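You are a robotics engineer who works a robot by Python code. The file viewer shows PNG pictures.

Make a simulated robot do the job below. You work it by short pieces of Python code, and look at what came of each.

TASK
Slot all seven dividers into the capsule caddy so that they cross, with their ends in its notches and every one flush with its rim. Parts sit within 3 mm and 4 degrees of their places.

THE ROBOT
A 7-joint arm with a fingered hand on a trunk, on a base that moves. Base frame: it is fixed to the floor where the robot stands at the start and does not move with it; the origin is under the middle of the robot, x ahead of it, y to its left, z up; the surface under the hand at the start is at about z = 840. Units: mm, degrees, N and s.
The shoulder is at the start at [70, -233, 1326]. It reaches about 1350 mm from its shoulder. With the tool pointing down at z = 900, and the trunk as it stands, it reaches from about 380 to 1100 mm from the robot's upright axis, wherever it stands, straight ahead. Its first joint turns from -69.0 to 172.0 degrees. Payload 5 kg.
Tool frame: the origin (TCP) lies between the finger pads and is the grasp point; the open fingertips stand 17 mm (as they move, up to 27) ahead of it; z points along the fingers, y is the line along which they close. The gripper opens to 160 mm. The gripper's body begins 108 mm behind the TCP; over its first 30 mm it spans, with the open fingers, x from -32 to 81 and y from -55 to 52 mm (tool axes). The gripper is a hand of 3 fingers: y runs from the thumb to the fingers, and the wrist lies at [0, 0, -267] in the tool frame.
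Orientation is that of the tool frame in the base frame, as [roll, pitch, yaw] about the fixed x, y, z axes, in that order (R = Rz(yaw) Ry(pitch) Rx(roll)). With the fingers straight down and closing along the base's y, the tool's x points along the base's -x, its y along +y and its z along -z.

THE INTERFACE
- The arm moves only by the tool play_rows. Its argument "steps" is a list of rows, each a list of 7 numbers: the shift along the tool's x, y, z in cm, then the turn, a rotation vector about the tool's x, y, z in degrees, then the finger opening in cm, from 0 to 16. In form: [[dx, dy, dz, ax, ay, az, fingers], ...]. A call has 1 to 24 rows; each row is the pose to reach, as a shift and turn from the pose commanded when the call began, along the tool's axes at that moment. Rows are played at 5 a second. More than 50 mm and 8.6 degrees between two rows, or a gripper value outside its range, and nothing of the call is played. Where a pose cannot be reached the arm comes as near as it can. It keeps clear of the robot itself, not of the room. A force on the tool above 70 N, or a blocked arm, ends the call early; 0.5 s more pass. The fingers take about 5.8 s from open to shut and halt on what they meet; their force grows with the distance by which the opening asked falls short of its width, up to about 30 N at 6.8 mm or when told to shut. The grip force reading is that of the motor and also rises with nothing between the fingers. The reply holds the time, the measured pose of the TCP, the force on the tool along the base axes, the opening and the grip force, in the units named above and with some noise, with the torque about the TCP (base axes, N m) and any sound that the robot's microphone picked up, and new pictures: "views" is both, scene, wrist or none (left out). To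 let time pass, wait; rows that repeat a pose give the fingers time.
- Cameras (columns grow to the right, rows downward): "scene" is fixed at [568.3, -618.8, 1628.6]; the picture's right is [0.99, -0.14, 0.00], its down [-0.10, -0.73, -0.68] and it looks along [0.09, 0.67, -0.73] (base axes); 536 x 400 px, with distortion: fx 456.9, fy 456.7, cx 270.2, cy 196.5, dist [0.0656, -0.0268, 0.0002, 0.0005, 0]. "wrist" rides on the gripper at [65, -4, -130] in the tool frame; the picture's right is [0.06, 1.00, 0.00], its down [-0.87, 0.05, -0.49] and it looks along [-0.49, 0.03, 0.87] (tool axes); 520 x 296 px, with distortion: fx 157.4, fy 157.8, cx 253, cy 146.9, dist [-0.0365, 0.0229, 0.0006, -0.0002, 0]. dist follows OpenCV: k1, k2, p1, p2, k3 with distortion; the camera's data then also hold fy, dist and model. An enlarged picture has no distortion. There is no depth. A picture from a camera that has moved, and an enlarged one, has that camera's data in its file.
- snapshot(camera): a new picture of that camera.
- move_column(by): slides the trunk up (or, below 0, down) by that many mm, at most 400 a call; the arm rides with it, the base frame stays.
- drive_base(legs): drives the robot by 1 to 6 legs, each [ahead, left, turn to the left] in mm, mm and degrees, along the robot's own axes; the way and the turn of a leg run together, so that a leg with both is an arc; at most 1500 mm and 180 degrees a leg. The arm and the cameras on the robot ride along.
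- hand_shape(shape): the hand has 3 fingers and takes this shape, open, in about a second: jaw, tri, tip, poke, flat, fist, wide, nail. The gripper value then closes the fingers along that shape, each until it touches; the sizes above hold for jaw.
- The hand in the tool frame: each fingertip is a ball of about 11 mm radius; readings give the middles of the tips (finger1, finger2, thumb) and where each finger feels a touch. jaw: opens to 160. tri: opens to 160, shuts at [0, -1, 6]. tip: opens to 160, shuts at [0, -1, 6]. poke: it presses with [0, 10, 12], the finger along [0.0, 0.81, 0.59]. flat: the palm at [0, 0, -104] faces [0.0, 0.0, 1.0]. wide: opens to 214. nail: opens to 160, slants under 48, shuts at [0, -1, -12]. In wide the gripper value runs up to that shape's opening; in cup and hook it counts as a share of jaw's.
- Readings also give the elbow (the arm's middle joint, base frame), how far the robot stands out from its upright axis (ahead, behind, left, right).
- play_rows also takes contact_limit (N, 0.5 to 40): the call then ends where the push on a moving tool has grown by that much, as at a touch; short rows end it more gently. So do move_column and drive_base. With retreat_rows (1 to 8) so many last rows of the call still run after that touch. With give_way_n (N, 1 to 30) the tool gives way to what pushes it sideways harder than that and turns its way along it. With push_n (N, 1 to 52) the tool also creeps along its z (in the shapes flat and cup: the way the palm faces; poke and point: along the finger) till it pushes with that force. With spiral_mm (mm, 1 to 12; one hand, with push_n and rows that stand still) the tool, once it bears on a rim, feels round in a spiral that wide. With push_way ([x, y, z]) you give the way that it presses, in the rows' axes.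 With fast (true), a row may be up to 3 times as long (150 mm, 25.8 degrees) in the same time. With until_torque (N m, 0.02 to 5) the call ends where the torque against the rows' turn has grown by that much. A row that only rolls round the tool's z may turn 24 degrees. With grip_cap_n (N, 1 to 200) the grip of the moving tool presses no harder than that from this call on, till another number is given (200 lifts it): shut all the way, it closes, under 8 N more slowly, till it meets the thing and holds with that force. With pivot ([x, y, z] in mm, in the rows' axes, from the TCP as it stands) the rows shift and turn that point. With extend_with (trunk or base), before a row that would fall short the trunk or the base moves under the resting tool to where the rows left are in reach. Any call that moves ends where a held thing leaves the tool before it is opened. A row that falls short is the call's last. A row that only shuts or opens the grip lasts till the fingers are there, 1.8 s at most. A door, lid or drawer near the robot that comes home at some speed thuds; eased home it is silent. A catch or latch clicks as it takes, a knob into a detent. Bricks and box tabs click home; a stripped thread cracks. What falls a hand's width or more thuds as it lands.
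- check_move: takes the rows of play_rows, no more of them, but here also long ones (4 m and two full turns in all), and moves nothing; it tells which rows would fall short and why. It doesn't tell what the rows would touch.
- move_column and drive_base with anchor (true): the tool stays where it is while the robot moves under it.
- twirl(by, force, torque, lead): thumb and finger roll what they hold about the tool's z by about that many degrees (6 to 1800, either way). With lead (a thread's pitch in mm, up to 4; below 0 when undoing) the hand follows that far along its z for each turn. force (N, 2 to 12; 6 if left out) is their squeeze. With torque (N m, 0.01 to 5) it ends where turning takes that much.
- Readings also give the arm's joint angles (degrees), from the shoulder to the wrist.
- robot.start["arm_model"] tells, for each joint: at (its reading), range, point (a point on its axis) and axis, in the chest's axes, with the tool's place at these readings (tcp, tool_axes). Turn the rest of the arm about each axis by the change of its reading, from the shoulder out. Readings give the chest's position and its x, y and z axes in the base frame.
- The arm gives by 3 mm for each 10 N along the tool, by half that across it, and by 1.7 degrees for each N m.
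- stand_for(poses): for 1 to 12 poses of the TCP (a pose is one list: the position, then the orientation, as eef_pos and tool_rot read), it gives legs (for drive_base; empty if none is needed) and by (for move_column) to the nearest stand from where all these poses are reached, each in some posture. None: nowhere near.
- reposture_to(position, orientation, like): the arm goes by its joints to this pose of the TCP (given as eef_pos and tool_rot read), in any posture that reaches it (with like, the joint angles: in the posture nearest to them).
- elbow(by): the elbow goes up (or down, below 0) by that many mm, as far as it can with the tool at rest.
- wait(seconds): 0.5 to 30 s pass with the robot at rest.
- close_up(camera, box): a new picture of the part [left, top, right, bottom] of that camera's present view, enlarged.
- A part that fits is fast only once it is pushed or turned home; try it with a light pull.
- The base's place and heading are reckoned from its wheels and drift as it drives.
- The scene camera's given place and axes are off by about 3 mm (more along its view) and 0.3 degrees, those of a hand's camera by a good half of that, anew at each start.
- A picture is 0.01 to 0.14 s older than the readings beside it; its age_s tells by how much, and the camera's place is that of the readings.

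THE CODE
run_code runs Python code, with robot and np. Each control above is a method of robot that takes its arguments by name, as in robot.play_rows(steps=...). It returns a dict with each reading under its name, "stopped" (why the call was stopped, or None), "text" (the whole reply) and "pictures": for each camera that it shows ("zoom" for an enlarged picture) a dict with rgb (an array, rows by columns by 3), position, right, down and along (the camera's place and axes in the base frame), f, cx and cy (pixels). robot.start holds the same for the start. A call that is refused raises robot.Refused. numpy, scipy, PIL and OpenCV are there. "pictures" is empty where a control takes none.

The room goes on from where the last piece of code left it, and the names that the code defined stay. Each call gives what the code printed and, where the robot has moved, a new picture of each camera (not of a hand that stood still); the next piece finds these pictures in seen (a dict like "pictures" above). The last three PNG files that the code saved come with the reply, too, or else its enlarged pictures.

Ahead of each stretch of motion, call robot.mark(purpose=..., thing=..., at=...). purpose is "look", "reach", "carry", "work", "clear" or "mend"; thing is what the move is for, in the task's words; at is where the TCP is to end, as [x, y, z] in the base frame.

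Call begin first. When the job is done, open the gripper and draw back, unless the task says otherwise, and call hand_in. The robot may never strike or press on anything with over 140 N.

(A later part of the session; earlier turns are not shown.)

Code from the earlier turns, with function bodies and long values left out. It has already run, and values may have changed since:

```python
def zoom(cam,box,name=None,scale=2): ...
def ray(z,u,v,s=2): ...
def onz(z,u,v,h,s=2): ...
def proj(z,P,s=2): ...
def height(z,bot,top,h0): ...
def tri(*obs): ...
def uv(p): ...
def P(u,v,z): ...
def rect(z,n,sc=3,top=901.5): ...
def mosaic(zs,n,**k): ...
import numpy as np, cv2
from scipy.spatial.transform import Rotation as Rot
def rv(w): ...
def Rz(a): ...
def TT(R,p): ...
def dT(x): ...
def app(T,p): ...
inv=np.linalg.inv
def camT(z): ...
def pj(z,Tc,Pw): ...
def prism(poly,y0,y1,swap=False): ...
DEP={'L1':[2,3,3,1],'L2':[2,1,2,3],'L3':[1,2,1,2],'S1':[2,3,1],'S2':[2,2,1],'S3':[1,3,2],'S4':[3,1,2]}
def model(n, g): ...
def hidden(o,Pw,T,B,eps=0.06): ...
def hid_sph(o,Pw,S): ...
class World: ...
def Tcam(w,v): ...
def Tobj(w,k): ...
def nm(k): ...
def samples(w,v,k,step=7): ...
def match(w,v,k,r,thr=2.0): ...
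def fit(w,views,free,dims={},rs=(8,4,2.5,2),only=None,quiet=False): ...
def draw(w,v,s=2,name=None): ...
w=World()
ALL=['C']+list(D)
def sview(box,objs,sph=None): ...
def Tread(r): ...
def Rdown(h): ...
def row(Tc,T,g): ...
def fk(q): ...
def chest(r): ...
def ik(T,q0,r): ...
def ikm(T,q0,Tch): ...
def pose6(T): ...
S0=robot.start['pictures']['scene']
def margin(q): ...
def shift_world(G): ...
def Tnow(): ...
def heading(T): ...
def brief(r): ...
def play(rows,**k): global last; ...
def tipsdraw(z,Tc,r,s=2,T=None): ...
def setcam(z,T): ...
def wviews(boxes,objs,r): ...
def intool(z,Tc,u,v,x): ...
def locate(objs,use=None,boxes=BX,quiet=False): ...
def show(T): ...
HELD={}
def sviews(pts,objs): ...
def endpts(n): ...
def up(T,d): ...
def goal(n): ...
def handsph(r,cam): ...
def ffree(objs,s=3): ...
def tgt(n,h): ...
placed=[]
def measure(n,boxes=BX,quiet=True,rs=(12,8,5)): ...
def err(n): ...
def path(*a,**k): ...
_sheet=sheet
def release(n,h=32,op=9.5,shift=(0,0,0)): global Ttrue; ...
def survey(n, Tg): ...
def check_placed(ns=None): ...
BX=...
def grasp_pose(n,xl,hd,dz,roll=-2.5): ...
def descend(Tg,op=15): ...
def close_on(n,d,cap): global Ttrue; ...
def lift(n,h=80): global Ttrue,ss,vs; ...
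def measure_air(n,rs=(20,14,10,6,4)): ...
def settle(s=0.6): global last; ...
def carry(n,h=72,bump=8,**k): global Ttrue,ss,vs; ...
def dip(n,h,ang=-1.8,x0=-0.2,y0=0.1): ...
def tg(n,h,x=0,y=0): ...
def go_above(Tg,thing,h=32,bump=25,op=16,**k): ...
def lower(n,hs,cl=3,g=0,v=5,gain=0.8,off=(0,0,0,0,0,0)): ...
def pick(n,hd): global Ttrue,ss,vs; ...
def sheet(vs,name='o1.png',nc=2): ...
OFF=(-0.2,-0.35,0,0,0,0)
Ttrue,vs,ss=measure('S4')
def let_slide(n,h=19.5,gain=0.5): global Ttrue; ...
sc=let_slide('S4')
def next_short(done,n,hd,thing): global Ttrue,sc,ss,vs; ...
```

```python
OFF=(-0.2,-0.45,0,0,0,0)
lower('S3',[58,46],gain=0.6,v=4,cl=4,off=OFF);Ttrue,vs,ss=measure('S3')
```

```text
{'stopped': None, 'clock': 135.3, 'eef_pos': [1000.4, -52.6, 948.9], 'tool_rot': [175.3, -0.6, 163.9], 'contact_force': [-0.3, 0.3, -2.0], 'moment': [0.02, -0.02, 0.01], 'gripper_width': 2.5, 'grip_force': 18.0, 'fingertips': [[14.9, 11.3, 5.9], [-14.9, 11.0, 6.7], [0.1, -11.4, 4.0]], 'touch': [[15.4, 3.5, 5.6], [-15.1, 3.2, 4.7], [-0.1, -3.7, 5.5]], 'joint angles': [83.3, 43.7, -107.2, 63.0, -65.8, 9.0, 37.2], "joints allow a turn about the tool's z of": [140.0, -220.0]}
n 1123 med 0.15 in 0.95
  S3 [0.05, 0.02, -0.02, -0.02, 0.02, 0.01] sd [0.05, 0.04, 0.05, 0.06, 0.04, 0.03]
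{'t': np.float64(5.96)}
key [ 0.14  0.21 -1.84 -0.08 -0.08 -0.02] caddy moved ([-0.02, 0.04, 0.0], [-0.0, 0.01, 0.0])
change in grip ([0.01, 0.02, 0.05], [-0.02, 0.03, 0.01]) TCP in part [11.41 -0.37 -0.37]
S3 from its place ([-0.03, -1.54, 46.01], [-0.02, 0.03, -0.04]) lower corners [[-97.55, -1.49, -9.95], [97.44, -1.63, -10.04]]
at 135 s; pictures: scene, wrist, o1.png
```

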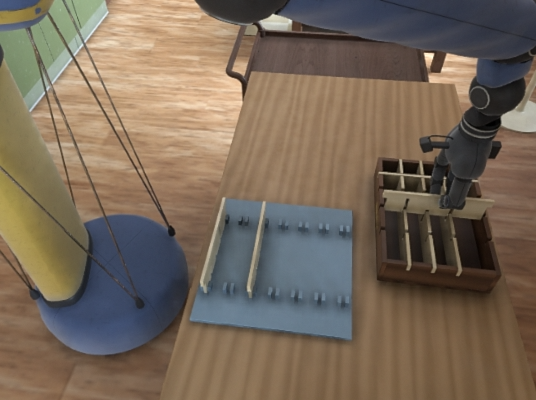

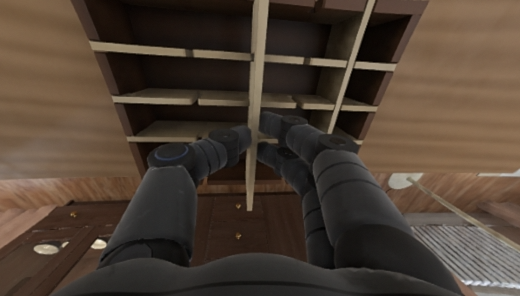

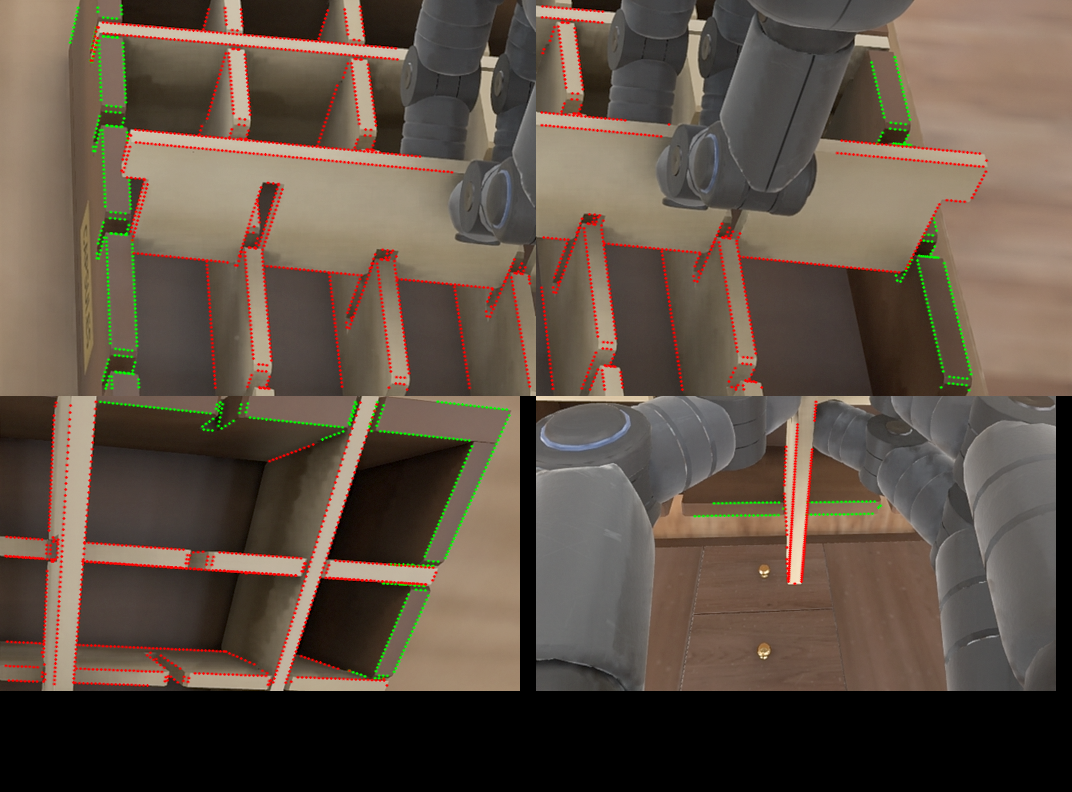

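```python
lower('S3',[43.5,20],gain=0.6,v=4,cl=6,off=OFF);Ttrue,vs,ss=measure('S3')
```

```text
{'stopped': "stopped in row 6: the force on the tool changed by as much as was asked; the commanded pose now lies on the row's line, as far along as the tool got", 'clock': 137.0, 'eef_pos': [999.3, -52.1, 938.2], 'tool_rot': [175.3, -0.5, 163.8], 'contact_force': [3.9, -0.2, 1.1], 'moment': [-0.03, 0.05, -0.02], 'gripper_width': 3.0, 'grip_force': 18.3, 'fingertips': [[14.9, 11.3, 5.9], [-14.9, 11.0, 6.7], [0.1, -11.4, 4.0]], 'touch': [[15.9, 2.8, 5.9], [-14.6, 4.0, 4.9], [0.6, -3.1, 5.5]], 'joint angles': [82.3, 43.3, -107.0, 62.2, -65.1, 8.8, 36.9], "joints allow a turn about the tool's z of": [150.0, -230.0], 'stopped in row 6': "the force on the tool changed by as much as was asked; the commanded pose now lies on the row's line, as far along as the tool got"}
n 1040 med 0.12 in 0.96
  S3 [0.05, 0.02, -0.02, -0.01, 0.02, 0.02] sd [0.04, 0.04, 0.06, 0.06, 0.04, 0.03]
{'t': np.float64(5.96)}
key [ 0.39  0.76 -0.3  -0.03 -0.05 -0.06] caddy moved ([0.03, 0.01, 0.0], [-0.0, 0.0, -0.01])
change in grip ([0.33, -0.0, 0.49], [0.25, 1.33, 0.01]) TCP in part [11.1  -0.37 -0.59]
S3 from its place ([0.16, -0.9, 34.68], [0.24, 1.3, -0.07]) lower corners [[-98.58, -0.55, -19.09], [96.36, -0.78, -23.52]]
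at 137 s; pictures: scene, wrist, o1.png
```

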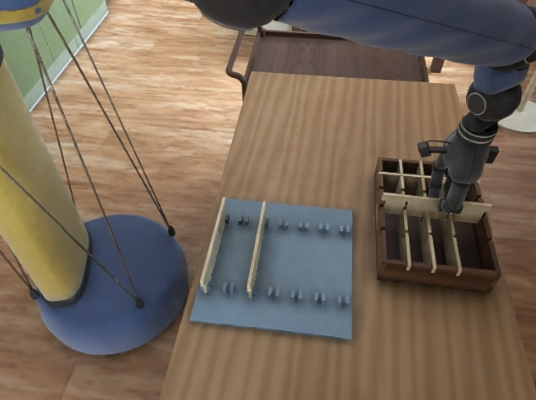

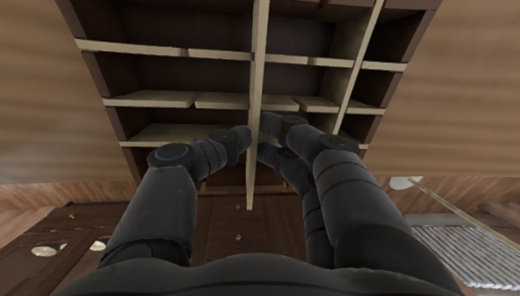

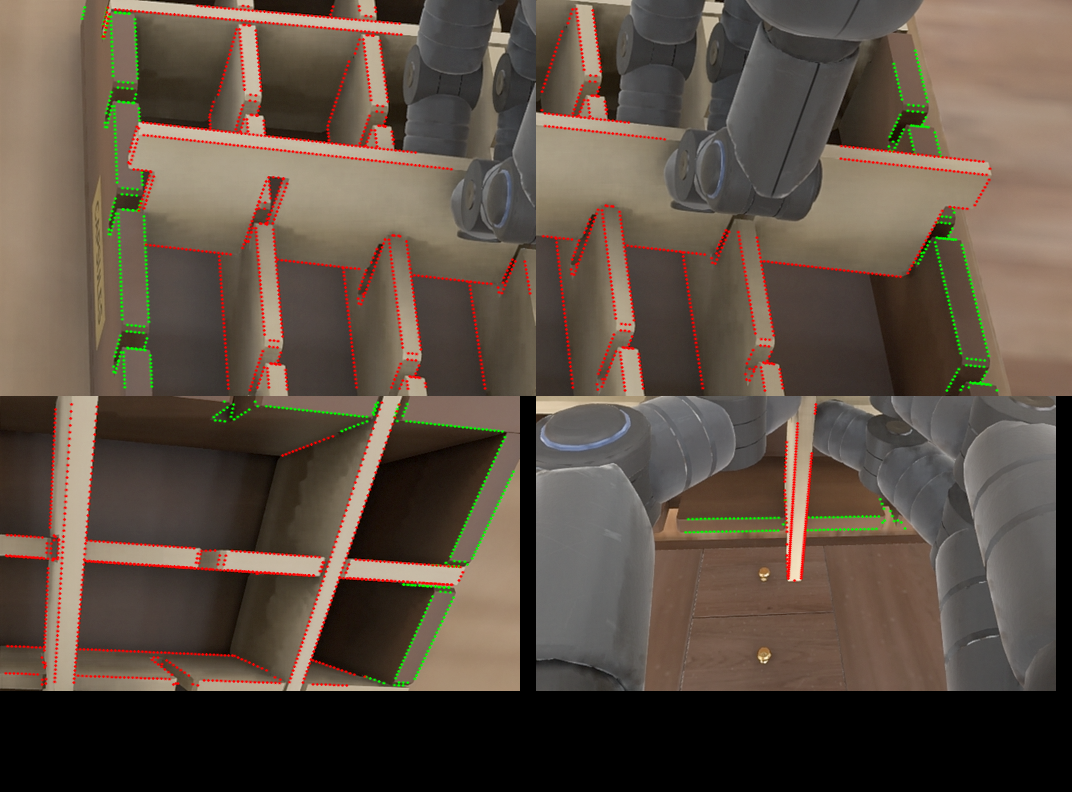

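```python
def nudge(n,steps,cl=6,v=3):
    G=goal(n);Ts=[Ttrue]
    for s in steps:
        T=Ttrue.copy();T[:3,3]+=G[:3,:3]@np.array(s[:3],float);T[:3,:3]=G[:3,:3]@rv(s[3:6])@G[:3,:3].T@T[:3,:3];Ts.append(T)
    return play(path(Ts,0,vmax=v,wmax=1,ramp=3),contact_limit=cl)
nudge('S3',[(1.0,0.3,0,0,-0.25,0),(1.0,0.3,-6,0,-0.25,0)],v=2)
HELD['S3']=HELD['S3']@TT(rv([0,-0.7,0]),[0,0,0])
Ttrue,vs,ss=measure('S3')
```

```text
{'stopped': "stopped in row 6: the force on the tool changed by as much as was asked; the commanded pose now lies on the row's line, as far along as the tool got", 'clock': 139.0, 'eef_pos': [1001.2, -52.3, 935.0], 'tool_rot': [175.4, -0.6, 163.8], 'contact_force': [3.2, -0.7, 0.3], 'moment': [0.02, 0.09, -0.04], 'gripper_width': 3.2, 'grip_force': 17.3, 'fingertips': [[14.9, 11.3, 5.9], [-14.9, 11.0, 6.7], [0.1, -11.4, 4.0]], 'touch': [[15.3, 3.5, 5.7], [-14.7, 2.7, 5.0], [0.2, -3.5, 5.2]], 'joint angles': [82.0, 42.9, -106.9, 61.6, -65.1, 8.9, 36.7], "joints allow a turn about the tool's z of": [150.0, -230.0], 'stopped in row 6': "the force on the tool changed by as much as was asked; the commanded pose now lies on the row's line, as far along as the tool got"}
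n 1034 med 0.13 in 0.96
  S3 [0.02, 0.01, -0.01, -0.01, 0.02, 0.01] sd [0.05, 0.04, 0.06, 0.06, 0.04, 0.03]
{'t': np.float64(5.97)}
key [ 1.15 -0.24 -0.14 -0.08 -0.   -0.  ] caddy moved ([-0.01, -0.0, 0.0], [-0.0, 0.0, -0.0])
change in grip ([0.33, -0.22, 0.58], [-0.08, 2.54, 0.53]) TCP in part [10.81 -0.25 -0.83]
S3 from its place ([1.67, 0.11, 31.57], [0.13, 3.19, 0.44]) lower corners [[-98.78, -0.53, -18.93], [95.9, 0.97, -29.76]]
at 139 s; pictures: scene, wrist, o1.png
```

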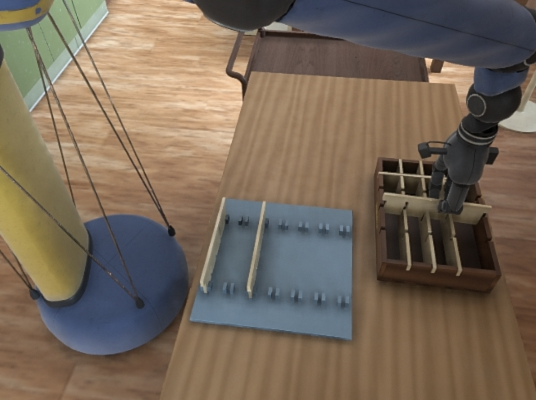

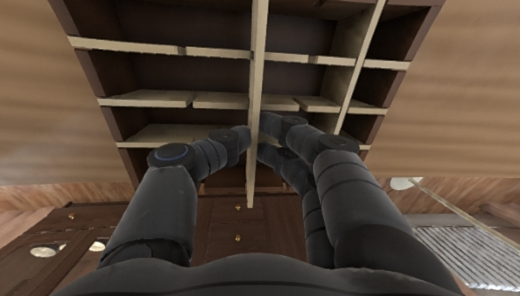

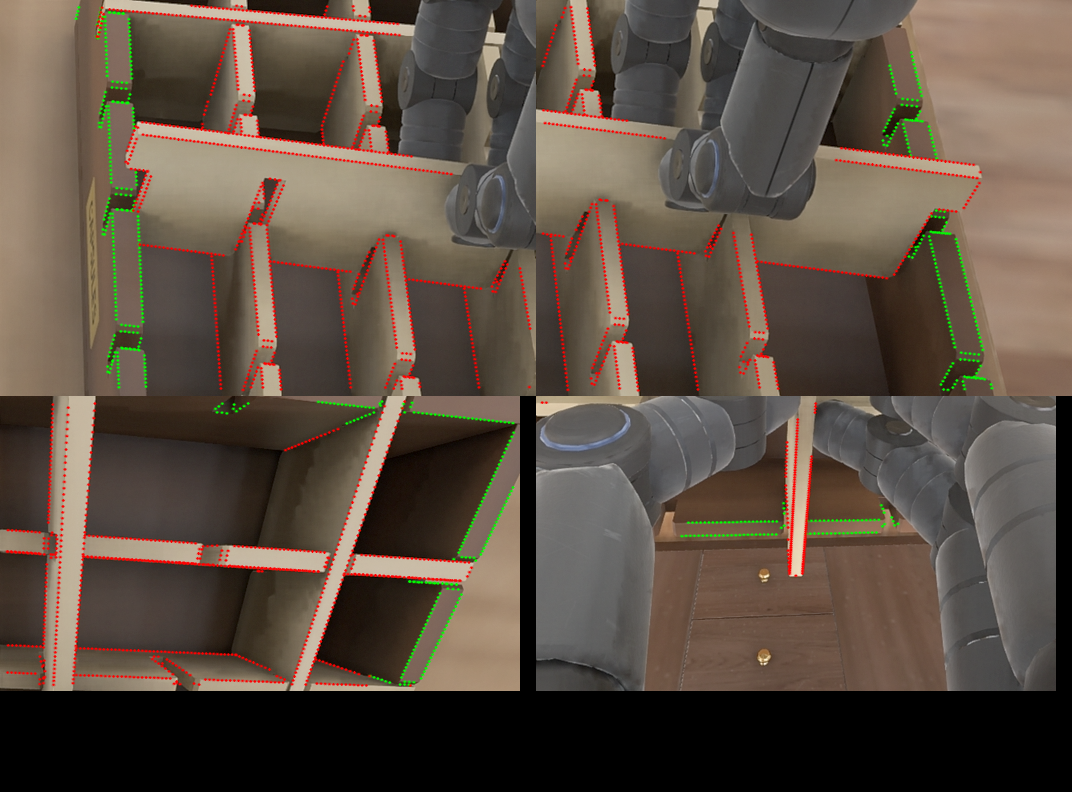

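```python
robot.mark(purpose='mend',thing='second short divider, corner caught in a notch',at=[float(a) for a in up(Ttrue,9)[:3,3]])
nudge('S3',[(-1.0,-0.3,9,0,0,0)],v=3)
HELD['S3']=HELD['S3']@TT(rv([0,-2.0,0]),[0,0,0])
Ttrue,vs,ss=measure('S3',rs=(16,12,8,5))
```

```text
{'stopped': None, 'clock': 140.5, 'eef_pos': [1000.1, -49.6, 942.7], 'tool_rot': [175.4, -0.5, 163.9], 'contact_force': [0.2, -0.4, -1.0], 'moment': [-0.02, 0.03, 0.01], 'gripper_width': 3.2, 'grip_force': 18.1, 'fingertips': [[14.9, 11.3, 5.9], [-14.9, 11.0, 6.7], [0.1, -11.4, 4.0]], 'touch': [[14.9, 2.6, 5.1], [-15.3, 3.5, 4.7], [-0.2, -3.0, 5.3]], 'joint angles': [82.6, 43.4, -106.6, 62.6, -65.6, 8.6, 37.0], "joints allow a turn about the tool's z of": [150.0, -230.0]}
n 1086 med 0.13 in 0.96
  S3 [0.04, 0.02, -0.03, -0.01, 0.02, 0.02] sd [0.04, 0.04, 0.05, 0.06, 0.04, 0.03]
{'t': np.float64(5.95)}
key [-0.72  0.77 -0.88 -0.04 -0.01  0.03] caddy moved ([-0.04, -0.01, -0.0], [0.0, 0.01, 0.0])
change in grip ([-0.48, 0.17, -0.6], [-0.26, -0.12, -0.46]) TCP in part [11.26 -0.32 -0.63]
S3 from its place ([-0.05, 0.63, 39.61], [-0.12, 1.0, 0.05]) lower corners [[-98.51, 0.43, -14.68], [96.45, 0.58, -18.09]]
at 141 s; pictures: scene, wrist, o1.png
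```

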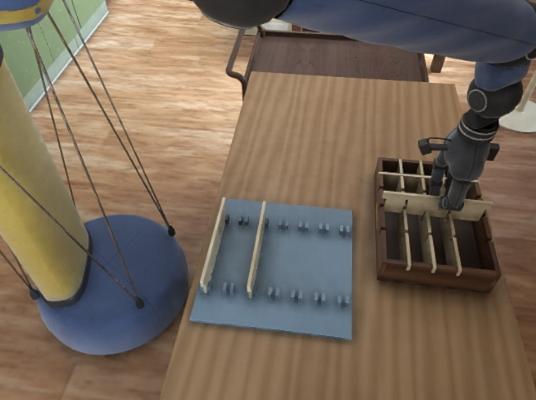

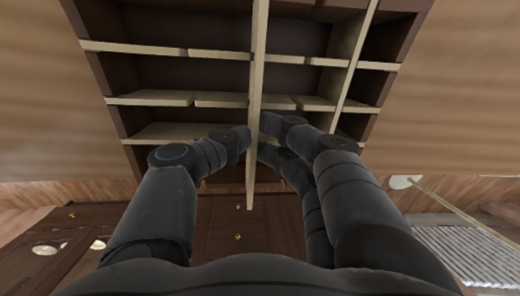

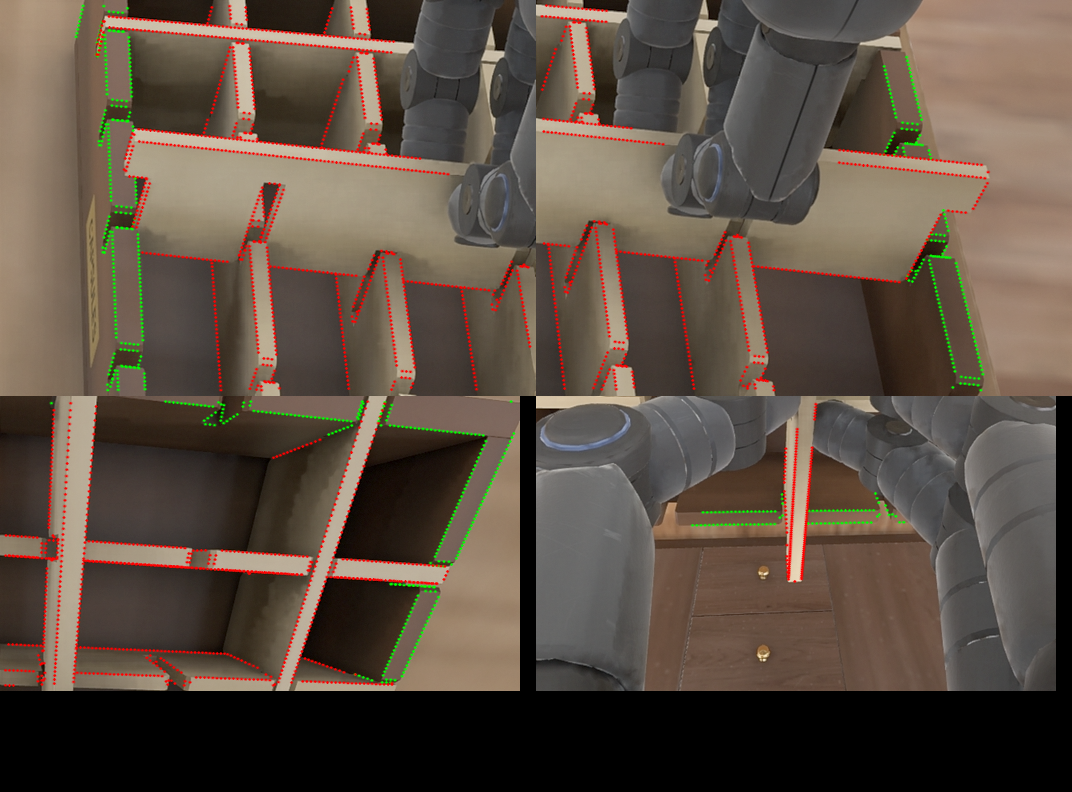

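```python
robot.mark(purpose='carry',thing='second short divider',at=[float(a) for a in tgt('S3',19)[:3,3]])
nudge('S3',[(0.5,-0.4,-1.2,0,0,0),(1.3,-0.5,-1.8,0,0,0),(1.3,-0.5,-6,0,0,0),(0.5,-0.5,-12,0,-0.7,0)],v=1.6,cl=5)
Ttrue,vs,ss=measure('S3')
```

```text
{'stopped': "stopped in row 9: the force on the tool changed by as much as was asked; the commanded pose now lies on the row's line, as far along as the tool got", 'clock': 142.7, 'eef_pos': [1000.9, -50.4, 937.5], 'tool_rot': [175.7, -0.2, 163.8], 'contact_force': [1.3, -0.4, 1.1], 'moment': [0.03, 0.07, -0.02], 'gripper_width': 3.3, 'grip_force': 17.6, 'fingertips': [[14.9, 11.3, 5.9], [-14.9, 11.0, 6.7], [0.1, -11.4, 4.0]], 'touch': [[14.8, 2.5, 4.8], [-15.2, 2.7, 4.8], [0.0, -3.4, 5.1]], 'joint angles': [82.0, 43.2, -106.5, 62.3, -65.1, 8.0, 37.0], "joints allow a turn about the tool's z of": [150.0, -230.0], 'stopped in row 9': "the force on the tool changed by as much as was asked; the commanded pose now lies on the row's line, as far along as the tool got"}
n 1026 med 0.12 in 0.97
  S3 [0.04, 0.02, -0.02, -0.01, 0.03, 0.02] sd [0.04, 0.04, 0.06, 0.06, 0.04, 0.03]
{'t': np.float64(5.96)}
key [-1.32 -0.35  0.74 -0.08 -0.03 -0.05] caddy moved ([0.03, -0.0, 0.0], [-0.0, 0.0, 0.0])
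change in grip ([0.32, -0.08, 0.45], [0.69, 1.63, 0.03]) TCP in part [10.96 -0.26 -0.77]
S3 from its place ([1.16, -0.48, 32.83], [0.22, 2.28, 0.01]) lower corners [[-98.48, -0.3, -19.24], [96.35, -0.24, -27.01]]
at 143 s; pictures: scene, wrist, o1.png
```

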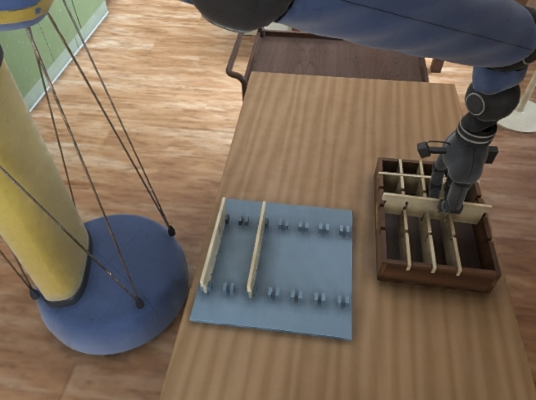

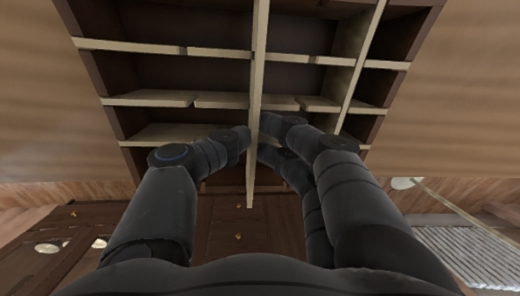

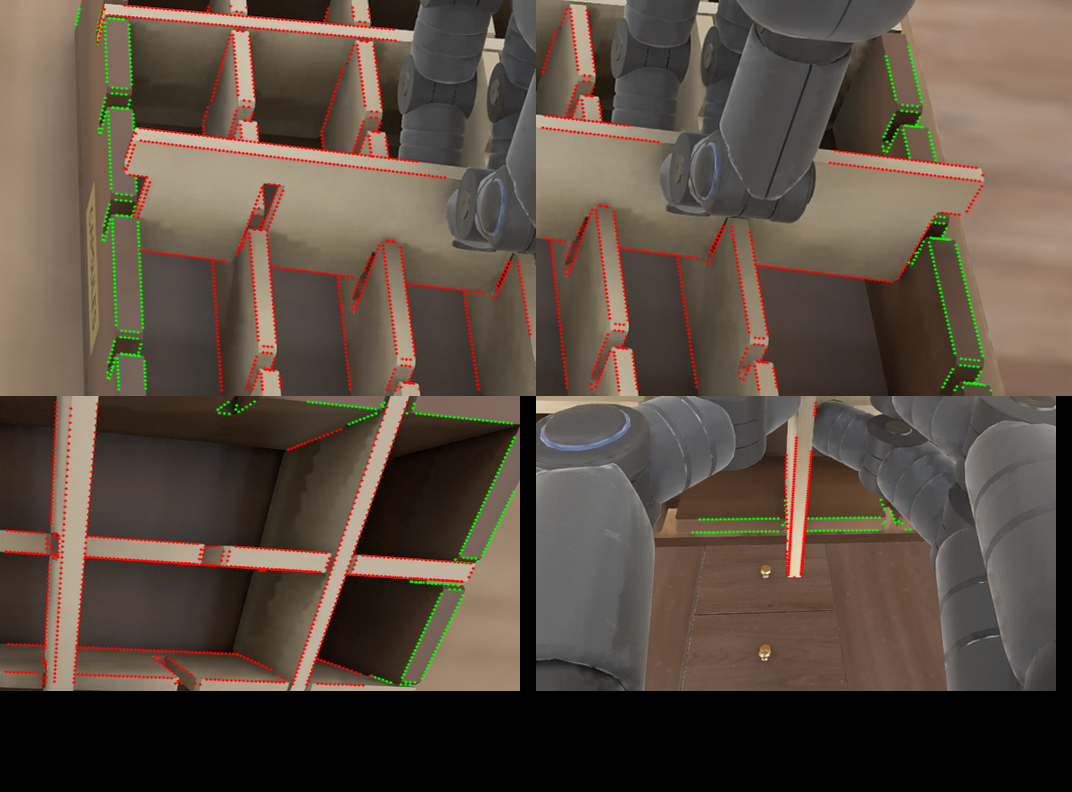

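```python
robot.mark(purpose='mend',thing='second short divider, corner caught in a notch',at=[float(a) for a in up(Ttrue,4.5)[:3,3]])
nudge('S3',[(-0.3,0,5,0,-0.4,0)],v=2)
HELD['S3']=HELD['S3']@TT(rv([0,-1.4,0]),[0,0,0])
Ttrue,vs,ss=measure('S3',rs=(16,12,8,5))
for k in placed: print(k,show(inv(goal(k))@w.T[k]))
```

```text
{'stopped': None, 'clock': 144.0, 'eef_pos': [1000.6, -52.1, 939.6], 'tool_rot': [175.5, 0.5, 163.8], 'contact_force': [-1.3, -0.4, -0.8], 'moment': [-0.03, 0.02, 0.03], 'gripper_width': 3.2, 'grip_force': 18.5, 'fingertips': [[14.9, 11.3, 5.9], [-14.9, 10.8, 4.3], [0.1, -11.4, 4.0]], 'touch': [[14.9, 3.0, 5.4], [-14.7, 2.8, 5.0], [-0.7, -3.3, 5.1]], 'joint angles': [82.2, 43.9, -106.2, 63.6, -64.8, 7.2, 37.4], "joints allow a turn about the tool's z of": [150.0, -230.0]}
n 1047 med 0.14 in 0.97
  S3 [0.06, 0.02, -0.03, -0.01, 0.03, 0.02] sd [0.05, 0.04, 0.06, 0.06, 0.05, 0.03]
{'t': np.float64(5.96)}
key [ 0.55 -0.18 -0.92 -0.12 -0.07 -0.1 ] caddy moved ([-0.03, 0.01, -0.0], [0.0, 0.0, 0.0])
change in grip ([-0.38, 0.09, -0.41], [0.09, -0.37, -0.59]) TCP in part [11.32 -0.24 -0.7 ]
S3 from its place ([0.29, -0.54, 36.08], [0.43, -0.24, -0.56]) lower corners [[-96.96, 0.84, -20.32], [98.02, -1.06, -19.51]]
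L2 ([-0.62, -0.33, 0.16], [0.96, 0.02, 0.01])
L3 ([-0.08, 0.41, 0.12], [-0.02, 0.0, -0.01])
L1 ([-0.19, -0.05, 0.22], [-0.04, -0.01, 0.08])
S4 ([-0.42, -0.16, -0.17], [-0.04, -0.15, -0.05])
at 144 s; pictures: scene, wrist, o1.png
```

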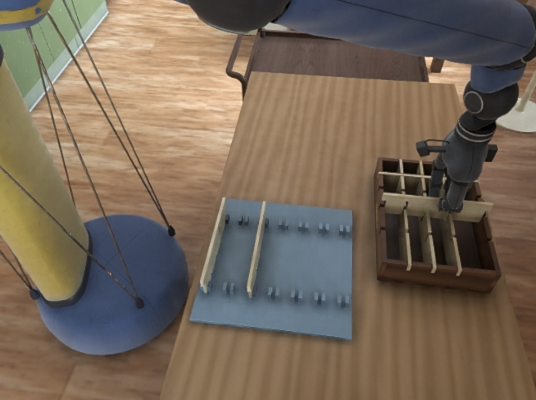

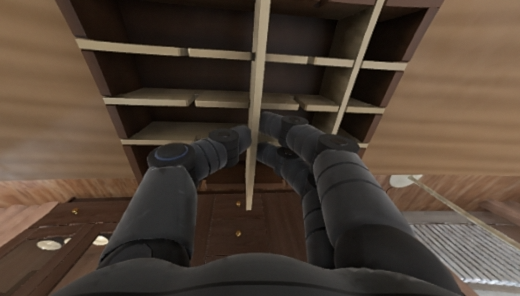

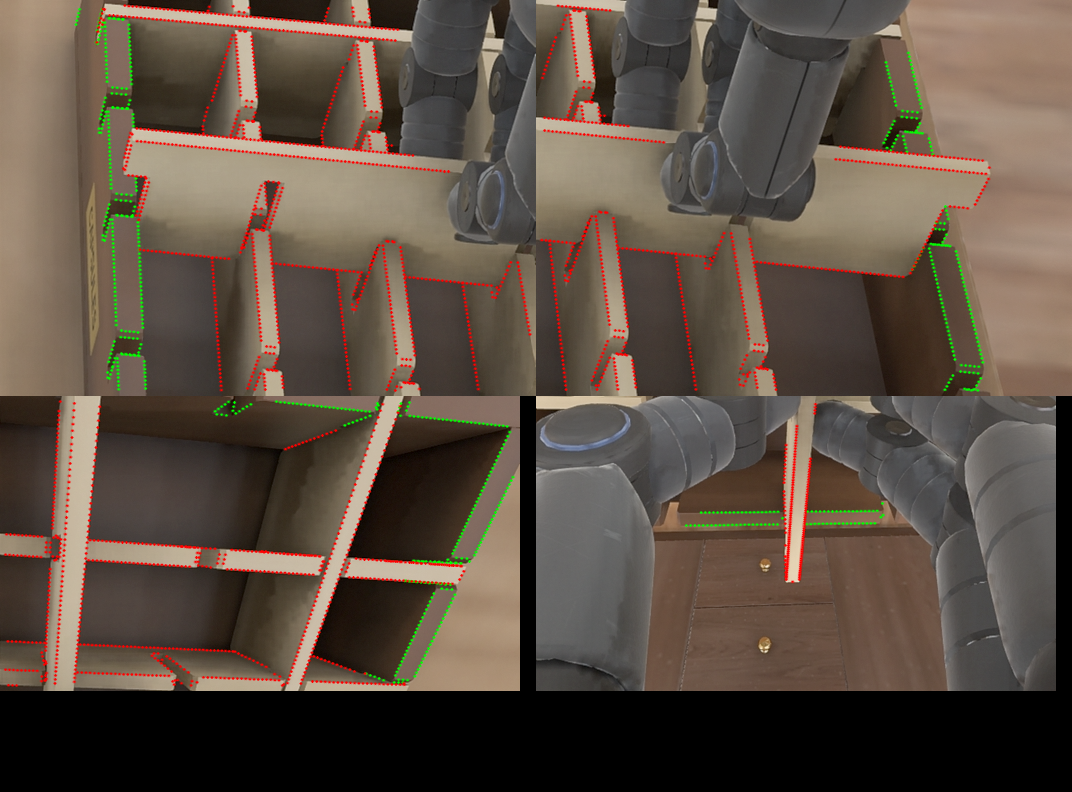

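```python
robot.mark(purpose='carry',thing='second short divider',at=[float(a) for a in tgt('S3',19)[:3,3]])
nudge('S3',[(-0.25,0.1,-3,0,0,0.3),(-0.25,0.1,-16,0,0,0.3)],v=3,cl=6)
Ttrue,vs,ss=measure('S3')
```

```text
{'stopped': None, 'clock': 146.0, 'eef_pos': [998.3, -51.3, 926.3], 'tool_rot': [175.4, 0.6, 163.8], 'contact_force': [0.8, -0.5, -0.6], 'moment': [-0.03, -0.02, 0.04], 'gripper_width': 3.2, 'grip_force': 18.1, 'fingertips': [[14.9, 11.3, 5.9], [-14.9, 10.8, 4.3], [0.1, -11.4, 4.0]], 'touch': [[14.7, 2.9, 6.0], [-14.8, 2.5, 5.0], [0.4, -2.9, 5.3]], 'joint angles': [81.2, 43.7, -106.1, 63.1, -63.8, 6.9, 37.1], "joints allow a turn about the tool's z of": [150.0, -230.0]}
n 970 med 0.11 in 0.97
  S3 [0.02, 0.01, -0.01, -0.01, 0.01, 0.01] sd [0.05, 0.04, 0.06, 0.06, 0.05, 0.03]
{'t': np.float64(5.98)}
key [ 0.36  1.14 -0.24 -0.04 -0.12 -0.14] caddy moved ([-0.01, -0.03, -0.0], [-0.0, 0.0, 0.0])
change in grip ([-0.04, 0.0, -0.1], [0.23, -0.57, -0.14]) TCP in part [11.36 -0.22 -0.72]
S3 from its place ([-0.85, -0.6, 22.64], [0.69, -0.84, -0.69]) lower corners [[-97.5, 1.25, -34.77], [97.45, -1.11, -31.93]]
at 146 s; pictures: scene, wrist, o1.png
```

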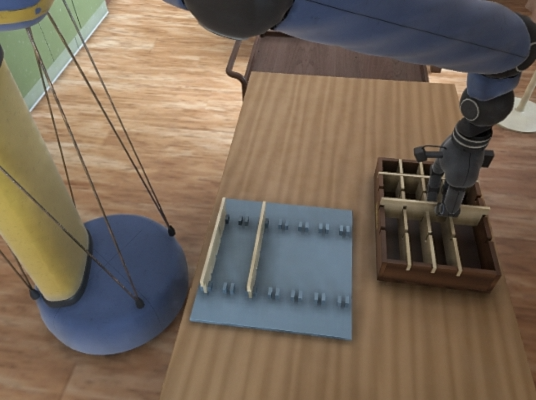

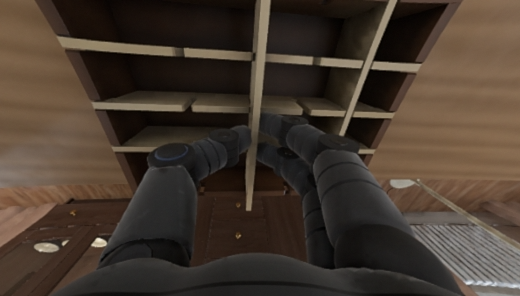

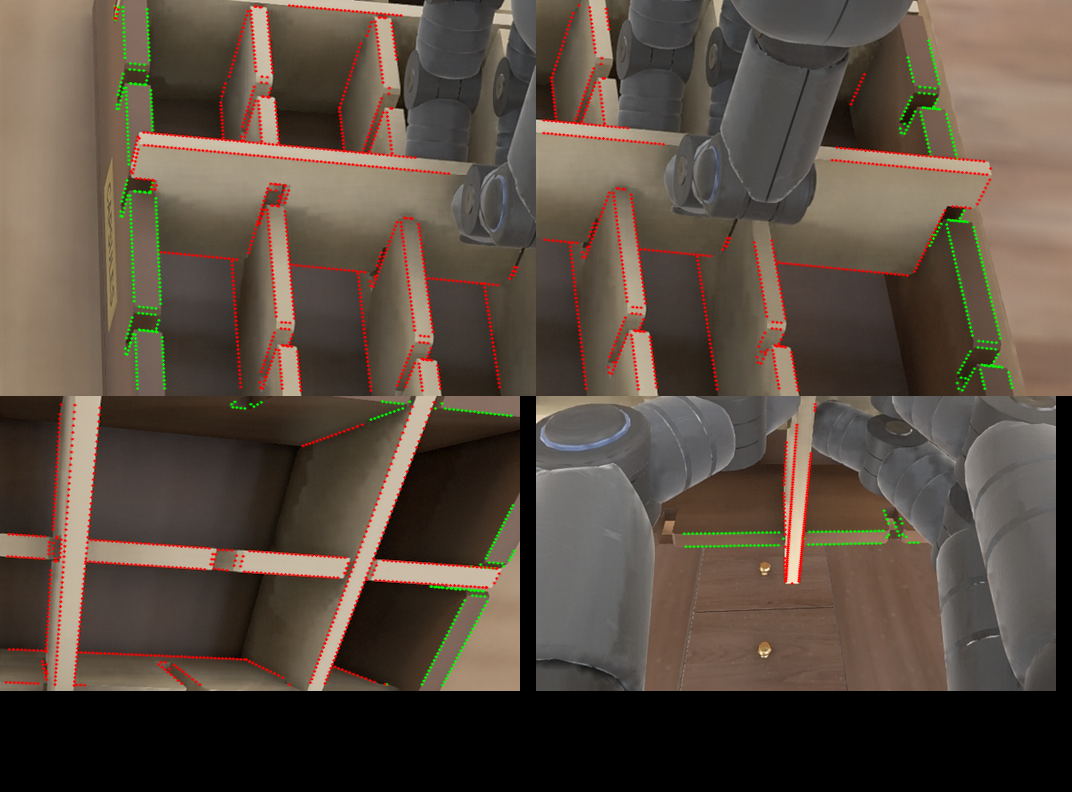

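```python
OFF=(-0.2,-0.2,0,0,0,0.1)
sc=let_slide('S3',h=19.5,gain=0.8)
```

```text
{'stopped': None, 'clock': 148.2, 'eef_pos': [1000.5, -51.0, 923.6], 'tool_rot': [175.9, 0.1, 164.7], 'contact_force': [0.8, -0.7, 3.8], 'mean force': [-0.07, -0.57, 3.23], 'moment': [0.09, 0.02, -0.03], 'gripper_width': 17.9, 'grip_force': 0.0, 'fingertips': [[14.9, 20.0, 5.6], [-14.7, 19.6, 5.5], [-0.5, -20.3, 3.6]], 'touch': [[20.9, 18.3, 19.4], [-20.5, 17.7, 18.8], None], 'joint angles': [81.1, 42.8, -106.6, 61.6, -64.2, 7.6, 35.7], "joints allow a turn about the tool's z of": [150.0, -220.0]}
at 148 s; pictures: scene, wrist, o1.png
```

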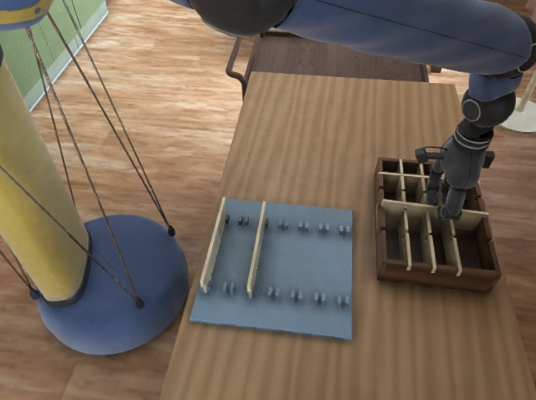

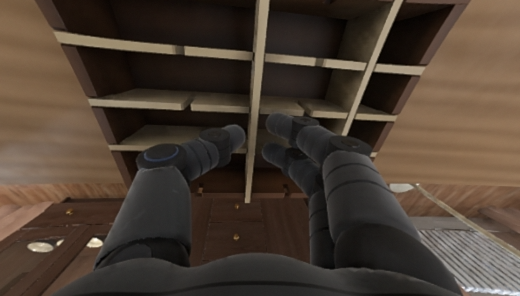

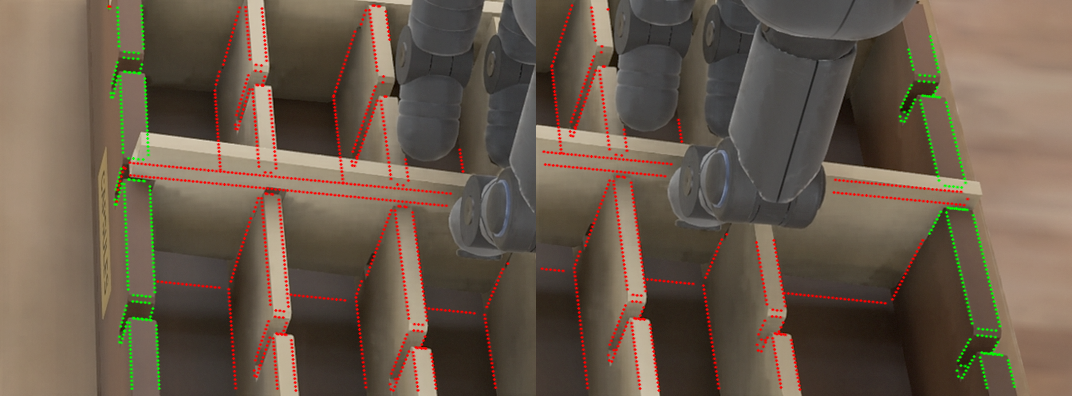

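```python
def where(n,x0):
    global Ttrue,vs
    w.T[n]=goal(n)@dT(np.array(x0,float))
    sc=sviews(list(app(goal(n),[[-55,0,-10],[55,0,-10]])),ALL)
    vs,Ttrue=locate(ALL,['C']+placed,BX,quiet=True)
    fit(w,sc+vs,{n:[3,2]},rs=(14,10,6),only=[n],quiet=True);fit(w,sc+vs,{n:[2,1]},rs=(5,3,2),only=[n]);err(n)
    fit(w,sc+vs,ffree(placed,1),rs=(5,3,2),only=placed,quiet=True)
    for k in placed: print(k,show(inv(goal(k))@w.T[k]))
    d=inv(goal(n))@w.T[n];print('tab bottoms',app(d,[[-102,0,-17.6],[102,0,-17.6]]),'slot roofs',app(d,[[w.g['u%d'%(i+1)],0,-DEP[n][i]*14+.3] for i in range(3)]))
    _sheet(sc+[vs[1],vs[2]])
where('S3',[1,0,12,0,2.7,0])
q=pj(S0,camT(S0)@dT(w.x['scene']),app(goal('S3'),[[-80,0,0]]))[0][0]
zoom('scene',[int(q[0]-22),int(q[1]-17),int(q[0]+22),int(q[1]+16)],'h2.png');
```

```text
n 832 med 0.1 in 0.97
  S3 [0.05, 0.03, -0.03, -0.02, 0.02, 0.02] sd [0.07, 0.03, 0.08, 0.05, 0.07, 0.03]
S3 from its place ([2.13, -1.34, 12.51], [1.45, 3.03, 0.19]) lower corners [[-98.19, -0.32, -38.24], [96.52, 0.47, -48.54]]
L2 ([-0.59, -0.26, 0.18], [0.75, 0.02, 0.02])
L3 ([-0.68, 0.31, 0.12], [0.0, 0.0, 0.02])
L1 ([-0.48, -0.13, 0.19], [-0.0, -0.01, 0.04])
S4 ([-0.34, -0.25, -0.17], [0.15, -0.15, -0.11])
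tab bottoms [[-100.66   -1.31    0.34]
 [ 103.06   -0.48  -10.45]] slot roofs [[-54.6   -1.22   1.8 ]
 [-11.07  -0.33 -28.53]
 [ 35.7   -0.5  -16.99]]
at 148 s; pictures: o1.png, h2.png
```

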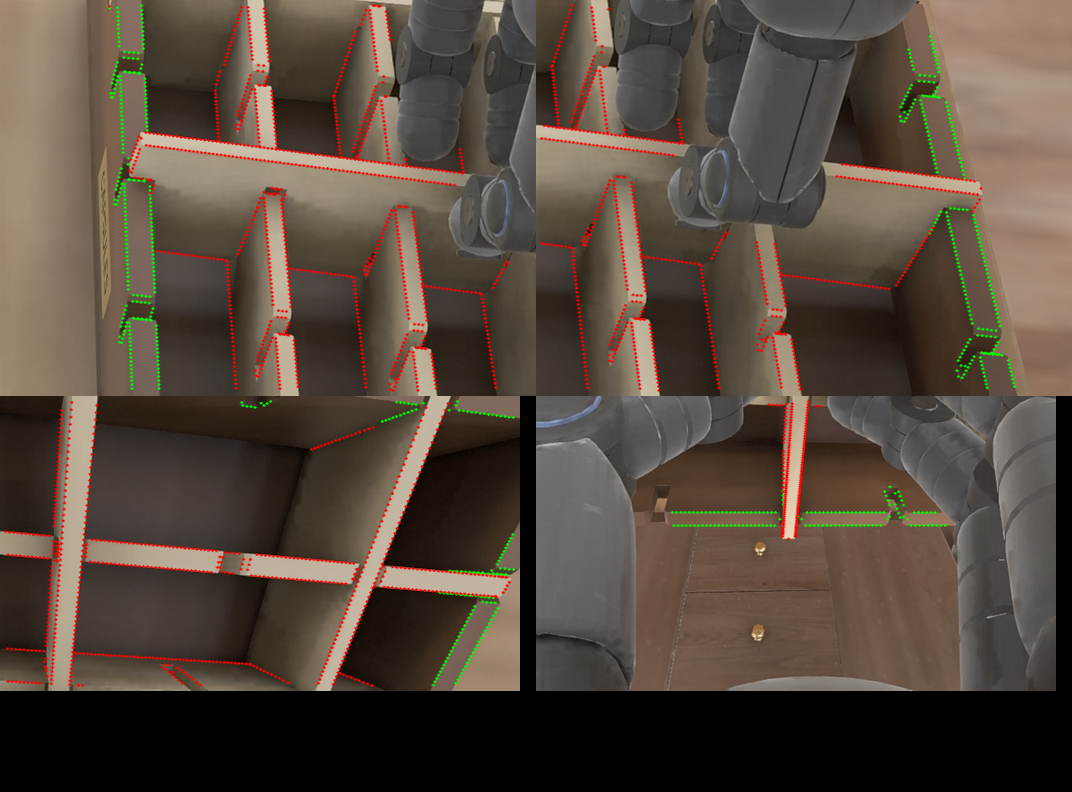

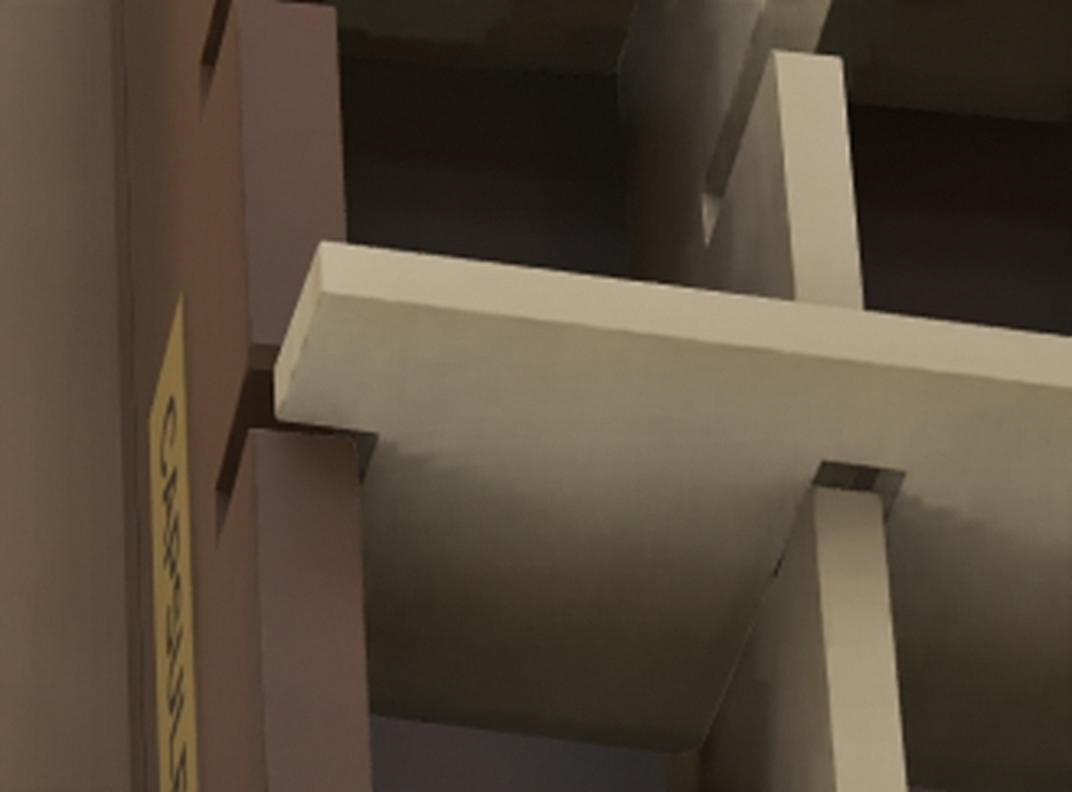

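```python
def press(n,x0,y0=0.0,cl=10,zend=19.5):
    d=inv(goal(n))@w.T[n];top=max(app(d,[[x0-20,0,0],[x0+20,0,0]])[:,2])
    Rt=Rdown(180)@rv([-3.5,0,0]);f=lambda x,z:goal(n)@TT(Rt,[x,y0,z])
    robot.mark(purpose='work',thing='short divider, pressed flush',at=[float(a) for a in f(x0,zend)[:3,3]])
    zc=goal(n)[2,3]+top+16
    rows=path([Ttrue,up(Ttrue,top+20-(Ttrue[2,3]-goal(n)[2,3])),f(x0,top+20)],lambda y:0 if y[2]>zc else 16,vmax=16,smooth=0.5,ramp=3)
    play(rows);vs,Tt=locate(ALL,['C']+placed,BX,quiet=True);print('off',show(inv(Tt)@f(x0,top+20)))
    play(path([Tt,f(x0,top+16),f(x0,zend)],0,vmax=3,wmax=1,ramp=2),contact_limit=cl)
    w.T[n]=goal(n);sc=sviews(list(app(goal(n),[[-55,0,-10],[55,0,-10]])),ALL);_sheet(sc)
press('S3',-76,-0.3)
```

```text
{'stopped': None, 'clock': 150.5, 'eef_pos': [918.4, -26.6, 942.0], 'tool_rot': [176.7, -0.4, 164.4], 'contact_force': [0.4, 0.4, 0.1], 'moment': [0.0, 0.02, 0.0], 'gripper_width': 0.2, 'grip_force': 3.3, 'fingertips': [[15.2, 5.2, 5.9], [-15.0, 6.5, 4.1], [-0.4, -7.6, 4.2]], 'joint angles': [81.8, 50.7, -105.0, 79.8, -66.0, 0.8, 44.9], "joints allow a turn about the tool's z of": [130.0, -230.0]}
off ([0.73, -1.04, -0.35], [-0.29, -0.36, 0.12])
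{'stopped': None, 'clock': 152.5, 'eef_pos': [915.9, -25.8, 924.1], 'tool_rot': [176.6, -0.1, 163.8], 'contact_force': [-0.4, 0.7, -0.7], 'moment': [0.04, 0.0, 0.0], 'gripper_width': 0.2, 'grip_force': 3.1, 'fingertips': [[15.2, 5.2, 5.9], [-15.0, 6.5, 4.1], [0.0, -7.9, 2.5]], 'joint angles': [80.3, 50.7, -104.8, 79.5, -64.4, 0.0, 45.0], "joints allow a turn about the tool's z of": [130.0, -230.0]}
at 153 s; pictures: scene, wrist, o1.png
```

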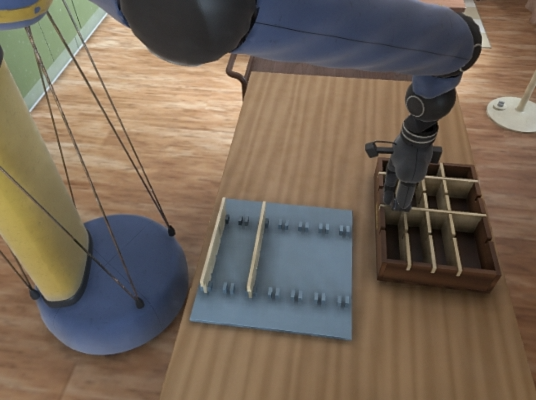

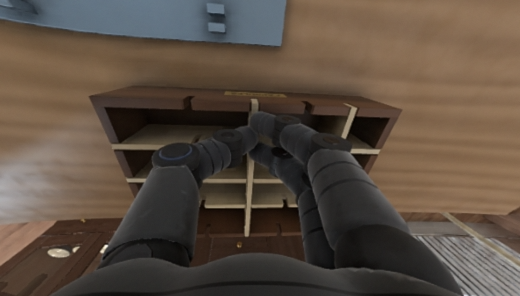

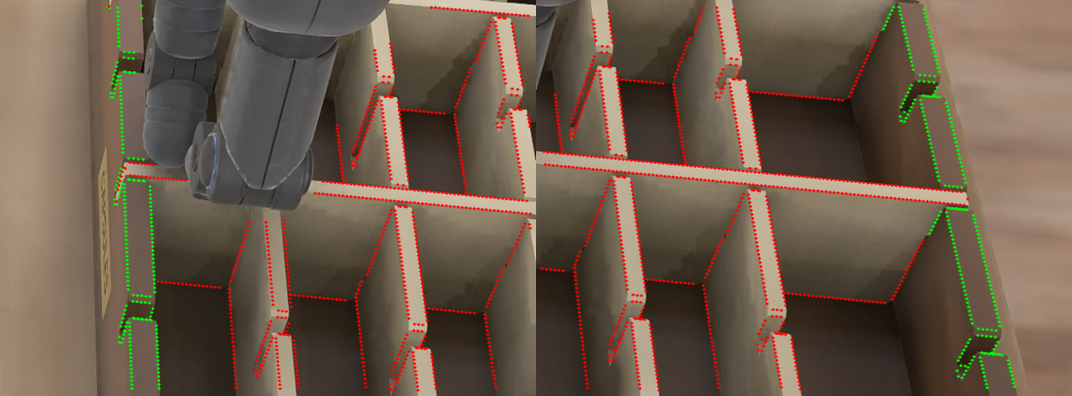

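```python
vs,Ttrue=locate(ALL,['C']+placed,BX,quiet=True)
next_short('S3','S2',74,'third short divider')
```

```text
18
every row is in reach
fingertips at the last pose, as now bent (base frame): [[625.0, -71.0, 928.0], [618.0, -100.0, 929.0], [608.0, -82.0, 930.0]]
{'stopped': None, 'clock': 156.4, 'eef_pos': [614.1, -83.8, 934.5], 'tool_rot': [176.4, -0.2, 74.6], 'contact_force': [0.4, -1.3, -0.1], 'moment': [-0.01, -0.05, -0.02], 'gripper_width': 15.1, 'grip_force': 0.1, 'fingertips': [[15.3, 17.9, 6.4], [-15.8, 19.1, 6.1], [-0.8, -19.9, 4.8]], 'joint angles': [70.6, 78.8, -100.3, 117.9, -62.7, -19.5, 140.0], "joints allow a turn about the tool's z of": [30.0, -310.0]}
settled [614.3, -83.8, 934.5] [176.6, -0.2, 74.7]
L2 from its place ([-0.46, 0.62, 0.09], [-0.01, 0.04, -0.01])
L3 from its place ([-0.77, 0.55, 0.36], [-0.08, 0.03, 0.03])
L1 from its place ([-0.59, 0.12, 0.34], [-0.07, 0.02, 0.0])
S4 from its place ([-0.29, -0.31, -0.03], [-0.05, -0.2, -0.13])
S3 from its place ([-0.46, -0.19, 0.2], [-0.01, -0.15, -0.17])
caddy ([0.28, -0.01, 0.06], [0.0, 0.02, -0.11])
key [ 0.98  0.21 -0.13  0.02 -0.03  0.05]
S1 ([-0.05, -0.04, 0.0], [-0.0, 0.0, -0.02])
S2 ([-0.04, 0.01, 0.0], [-0.07, 0.0, -0.02])
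to go ([0.11, -2.63, 31.19], [0.09, -0.24, 0.23])
at 157 s; pictures: scene, wrist, o1.png
```

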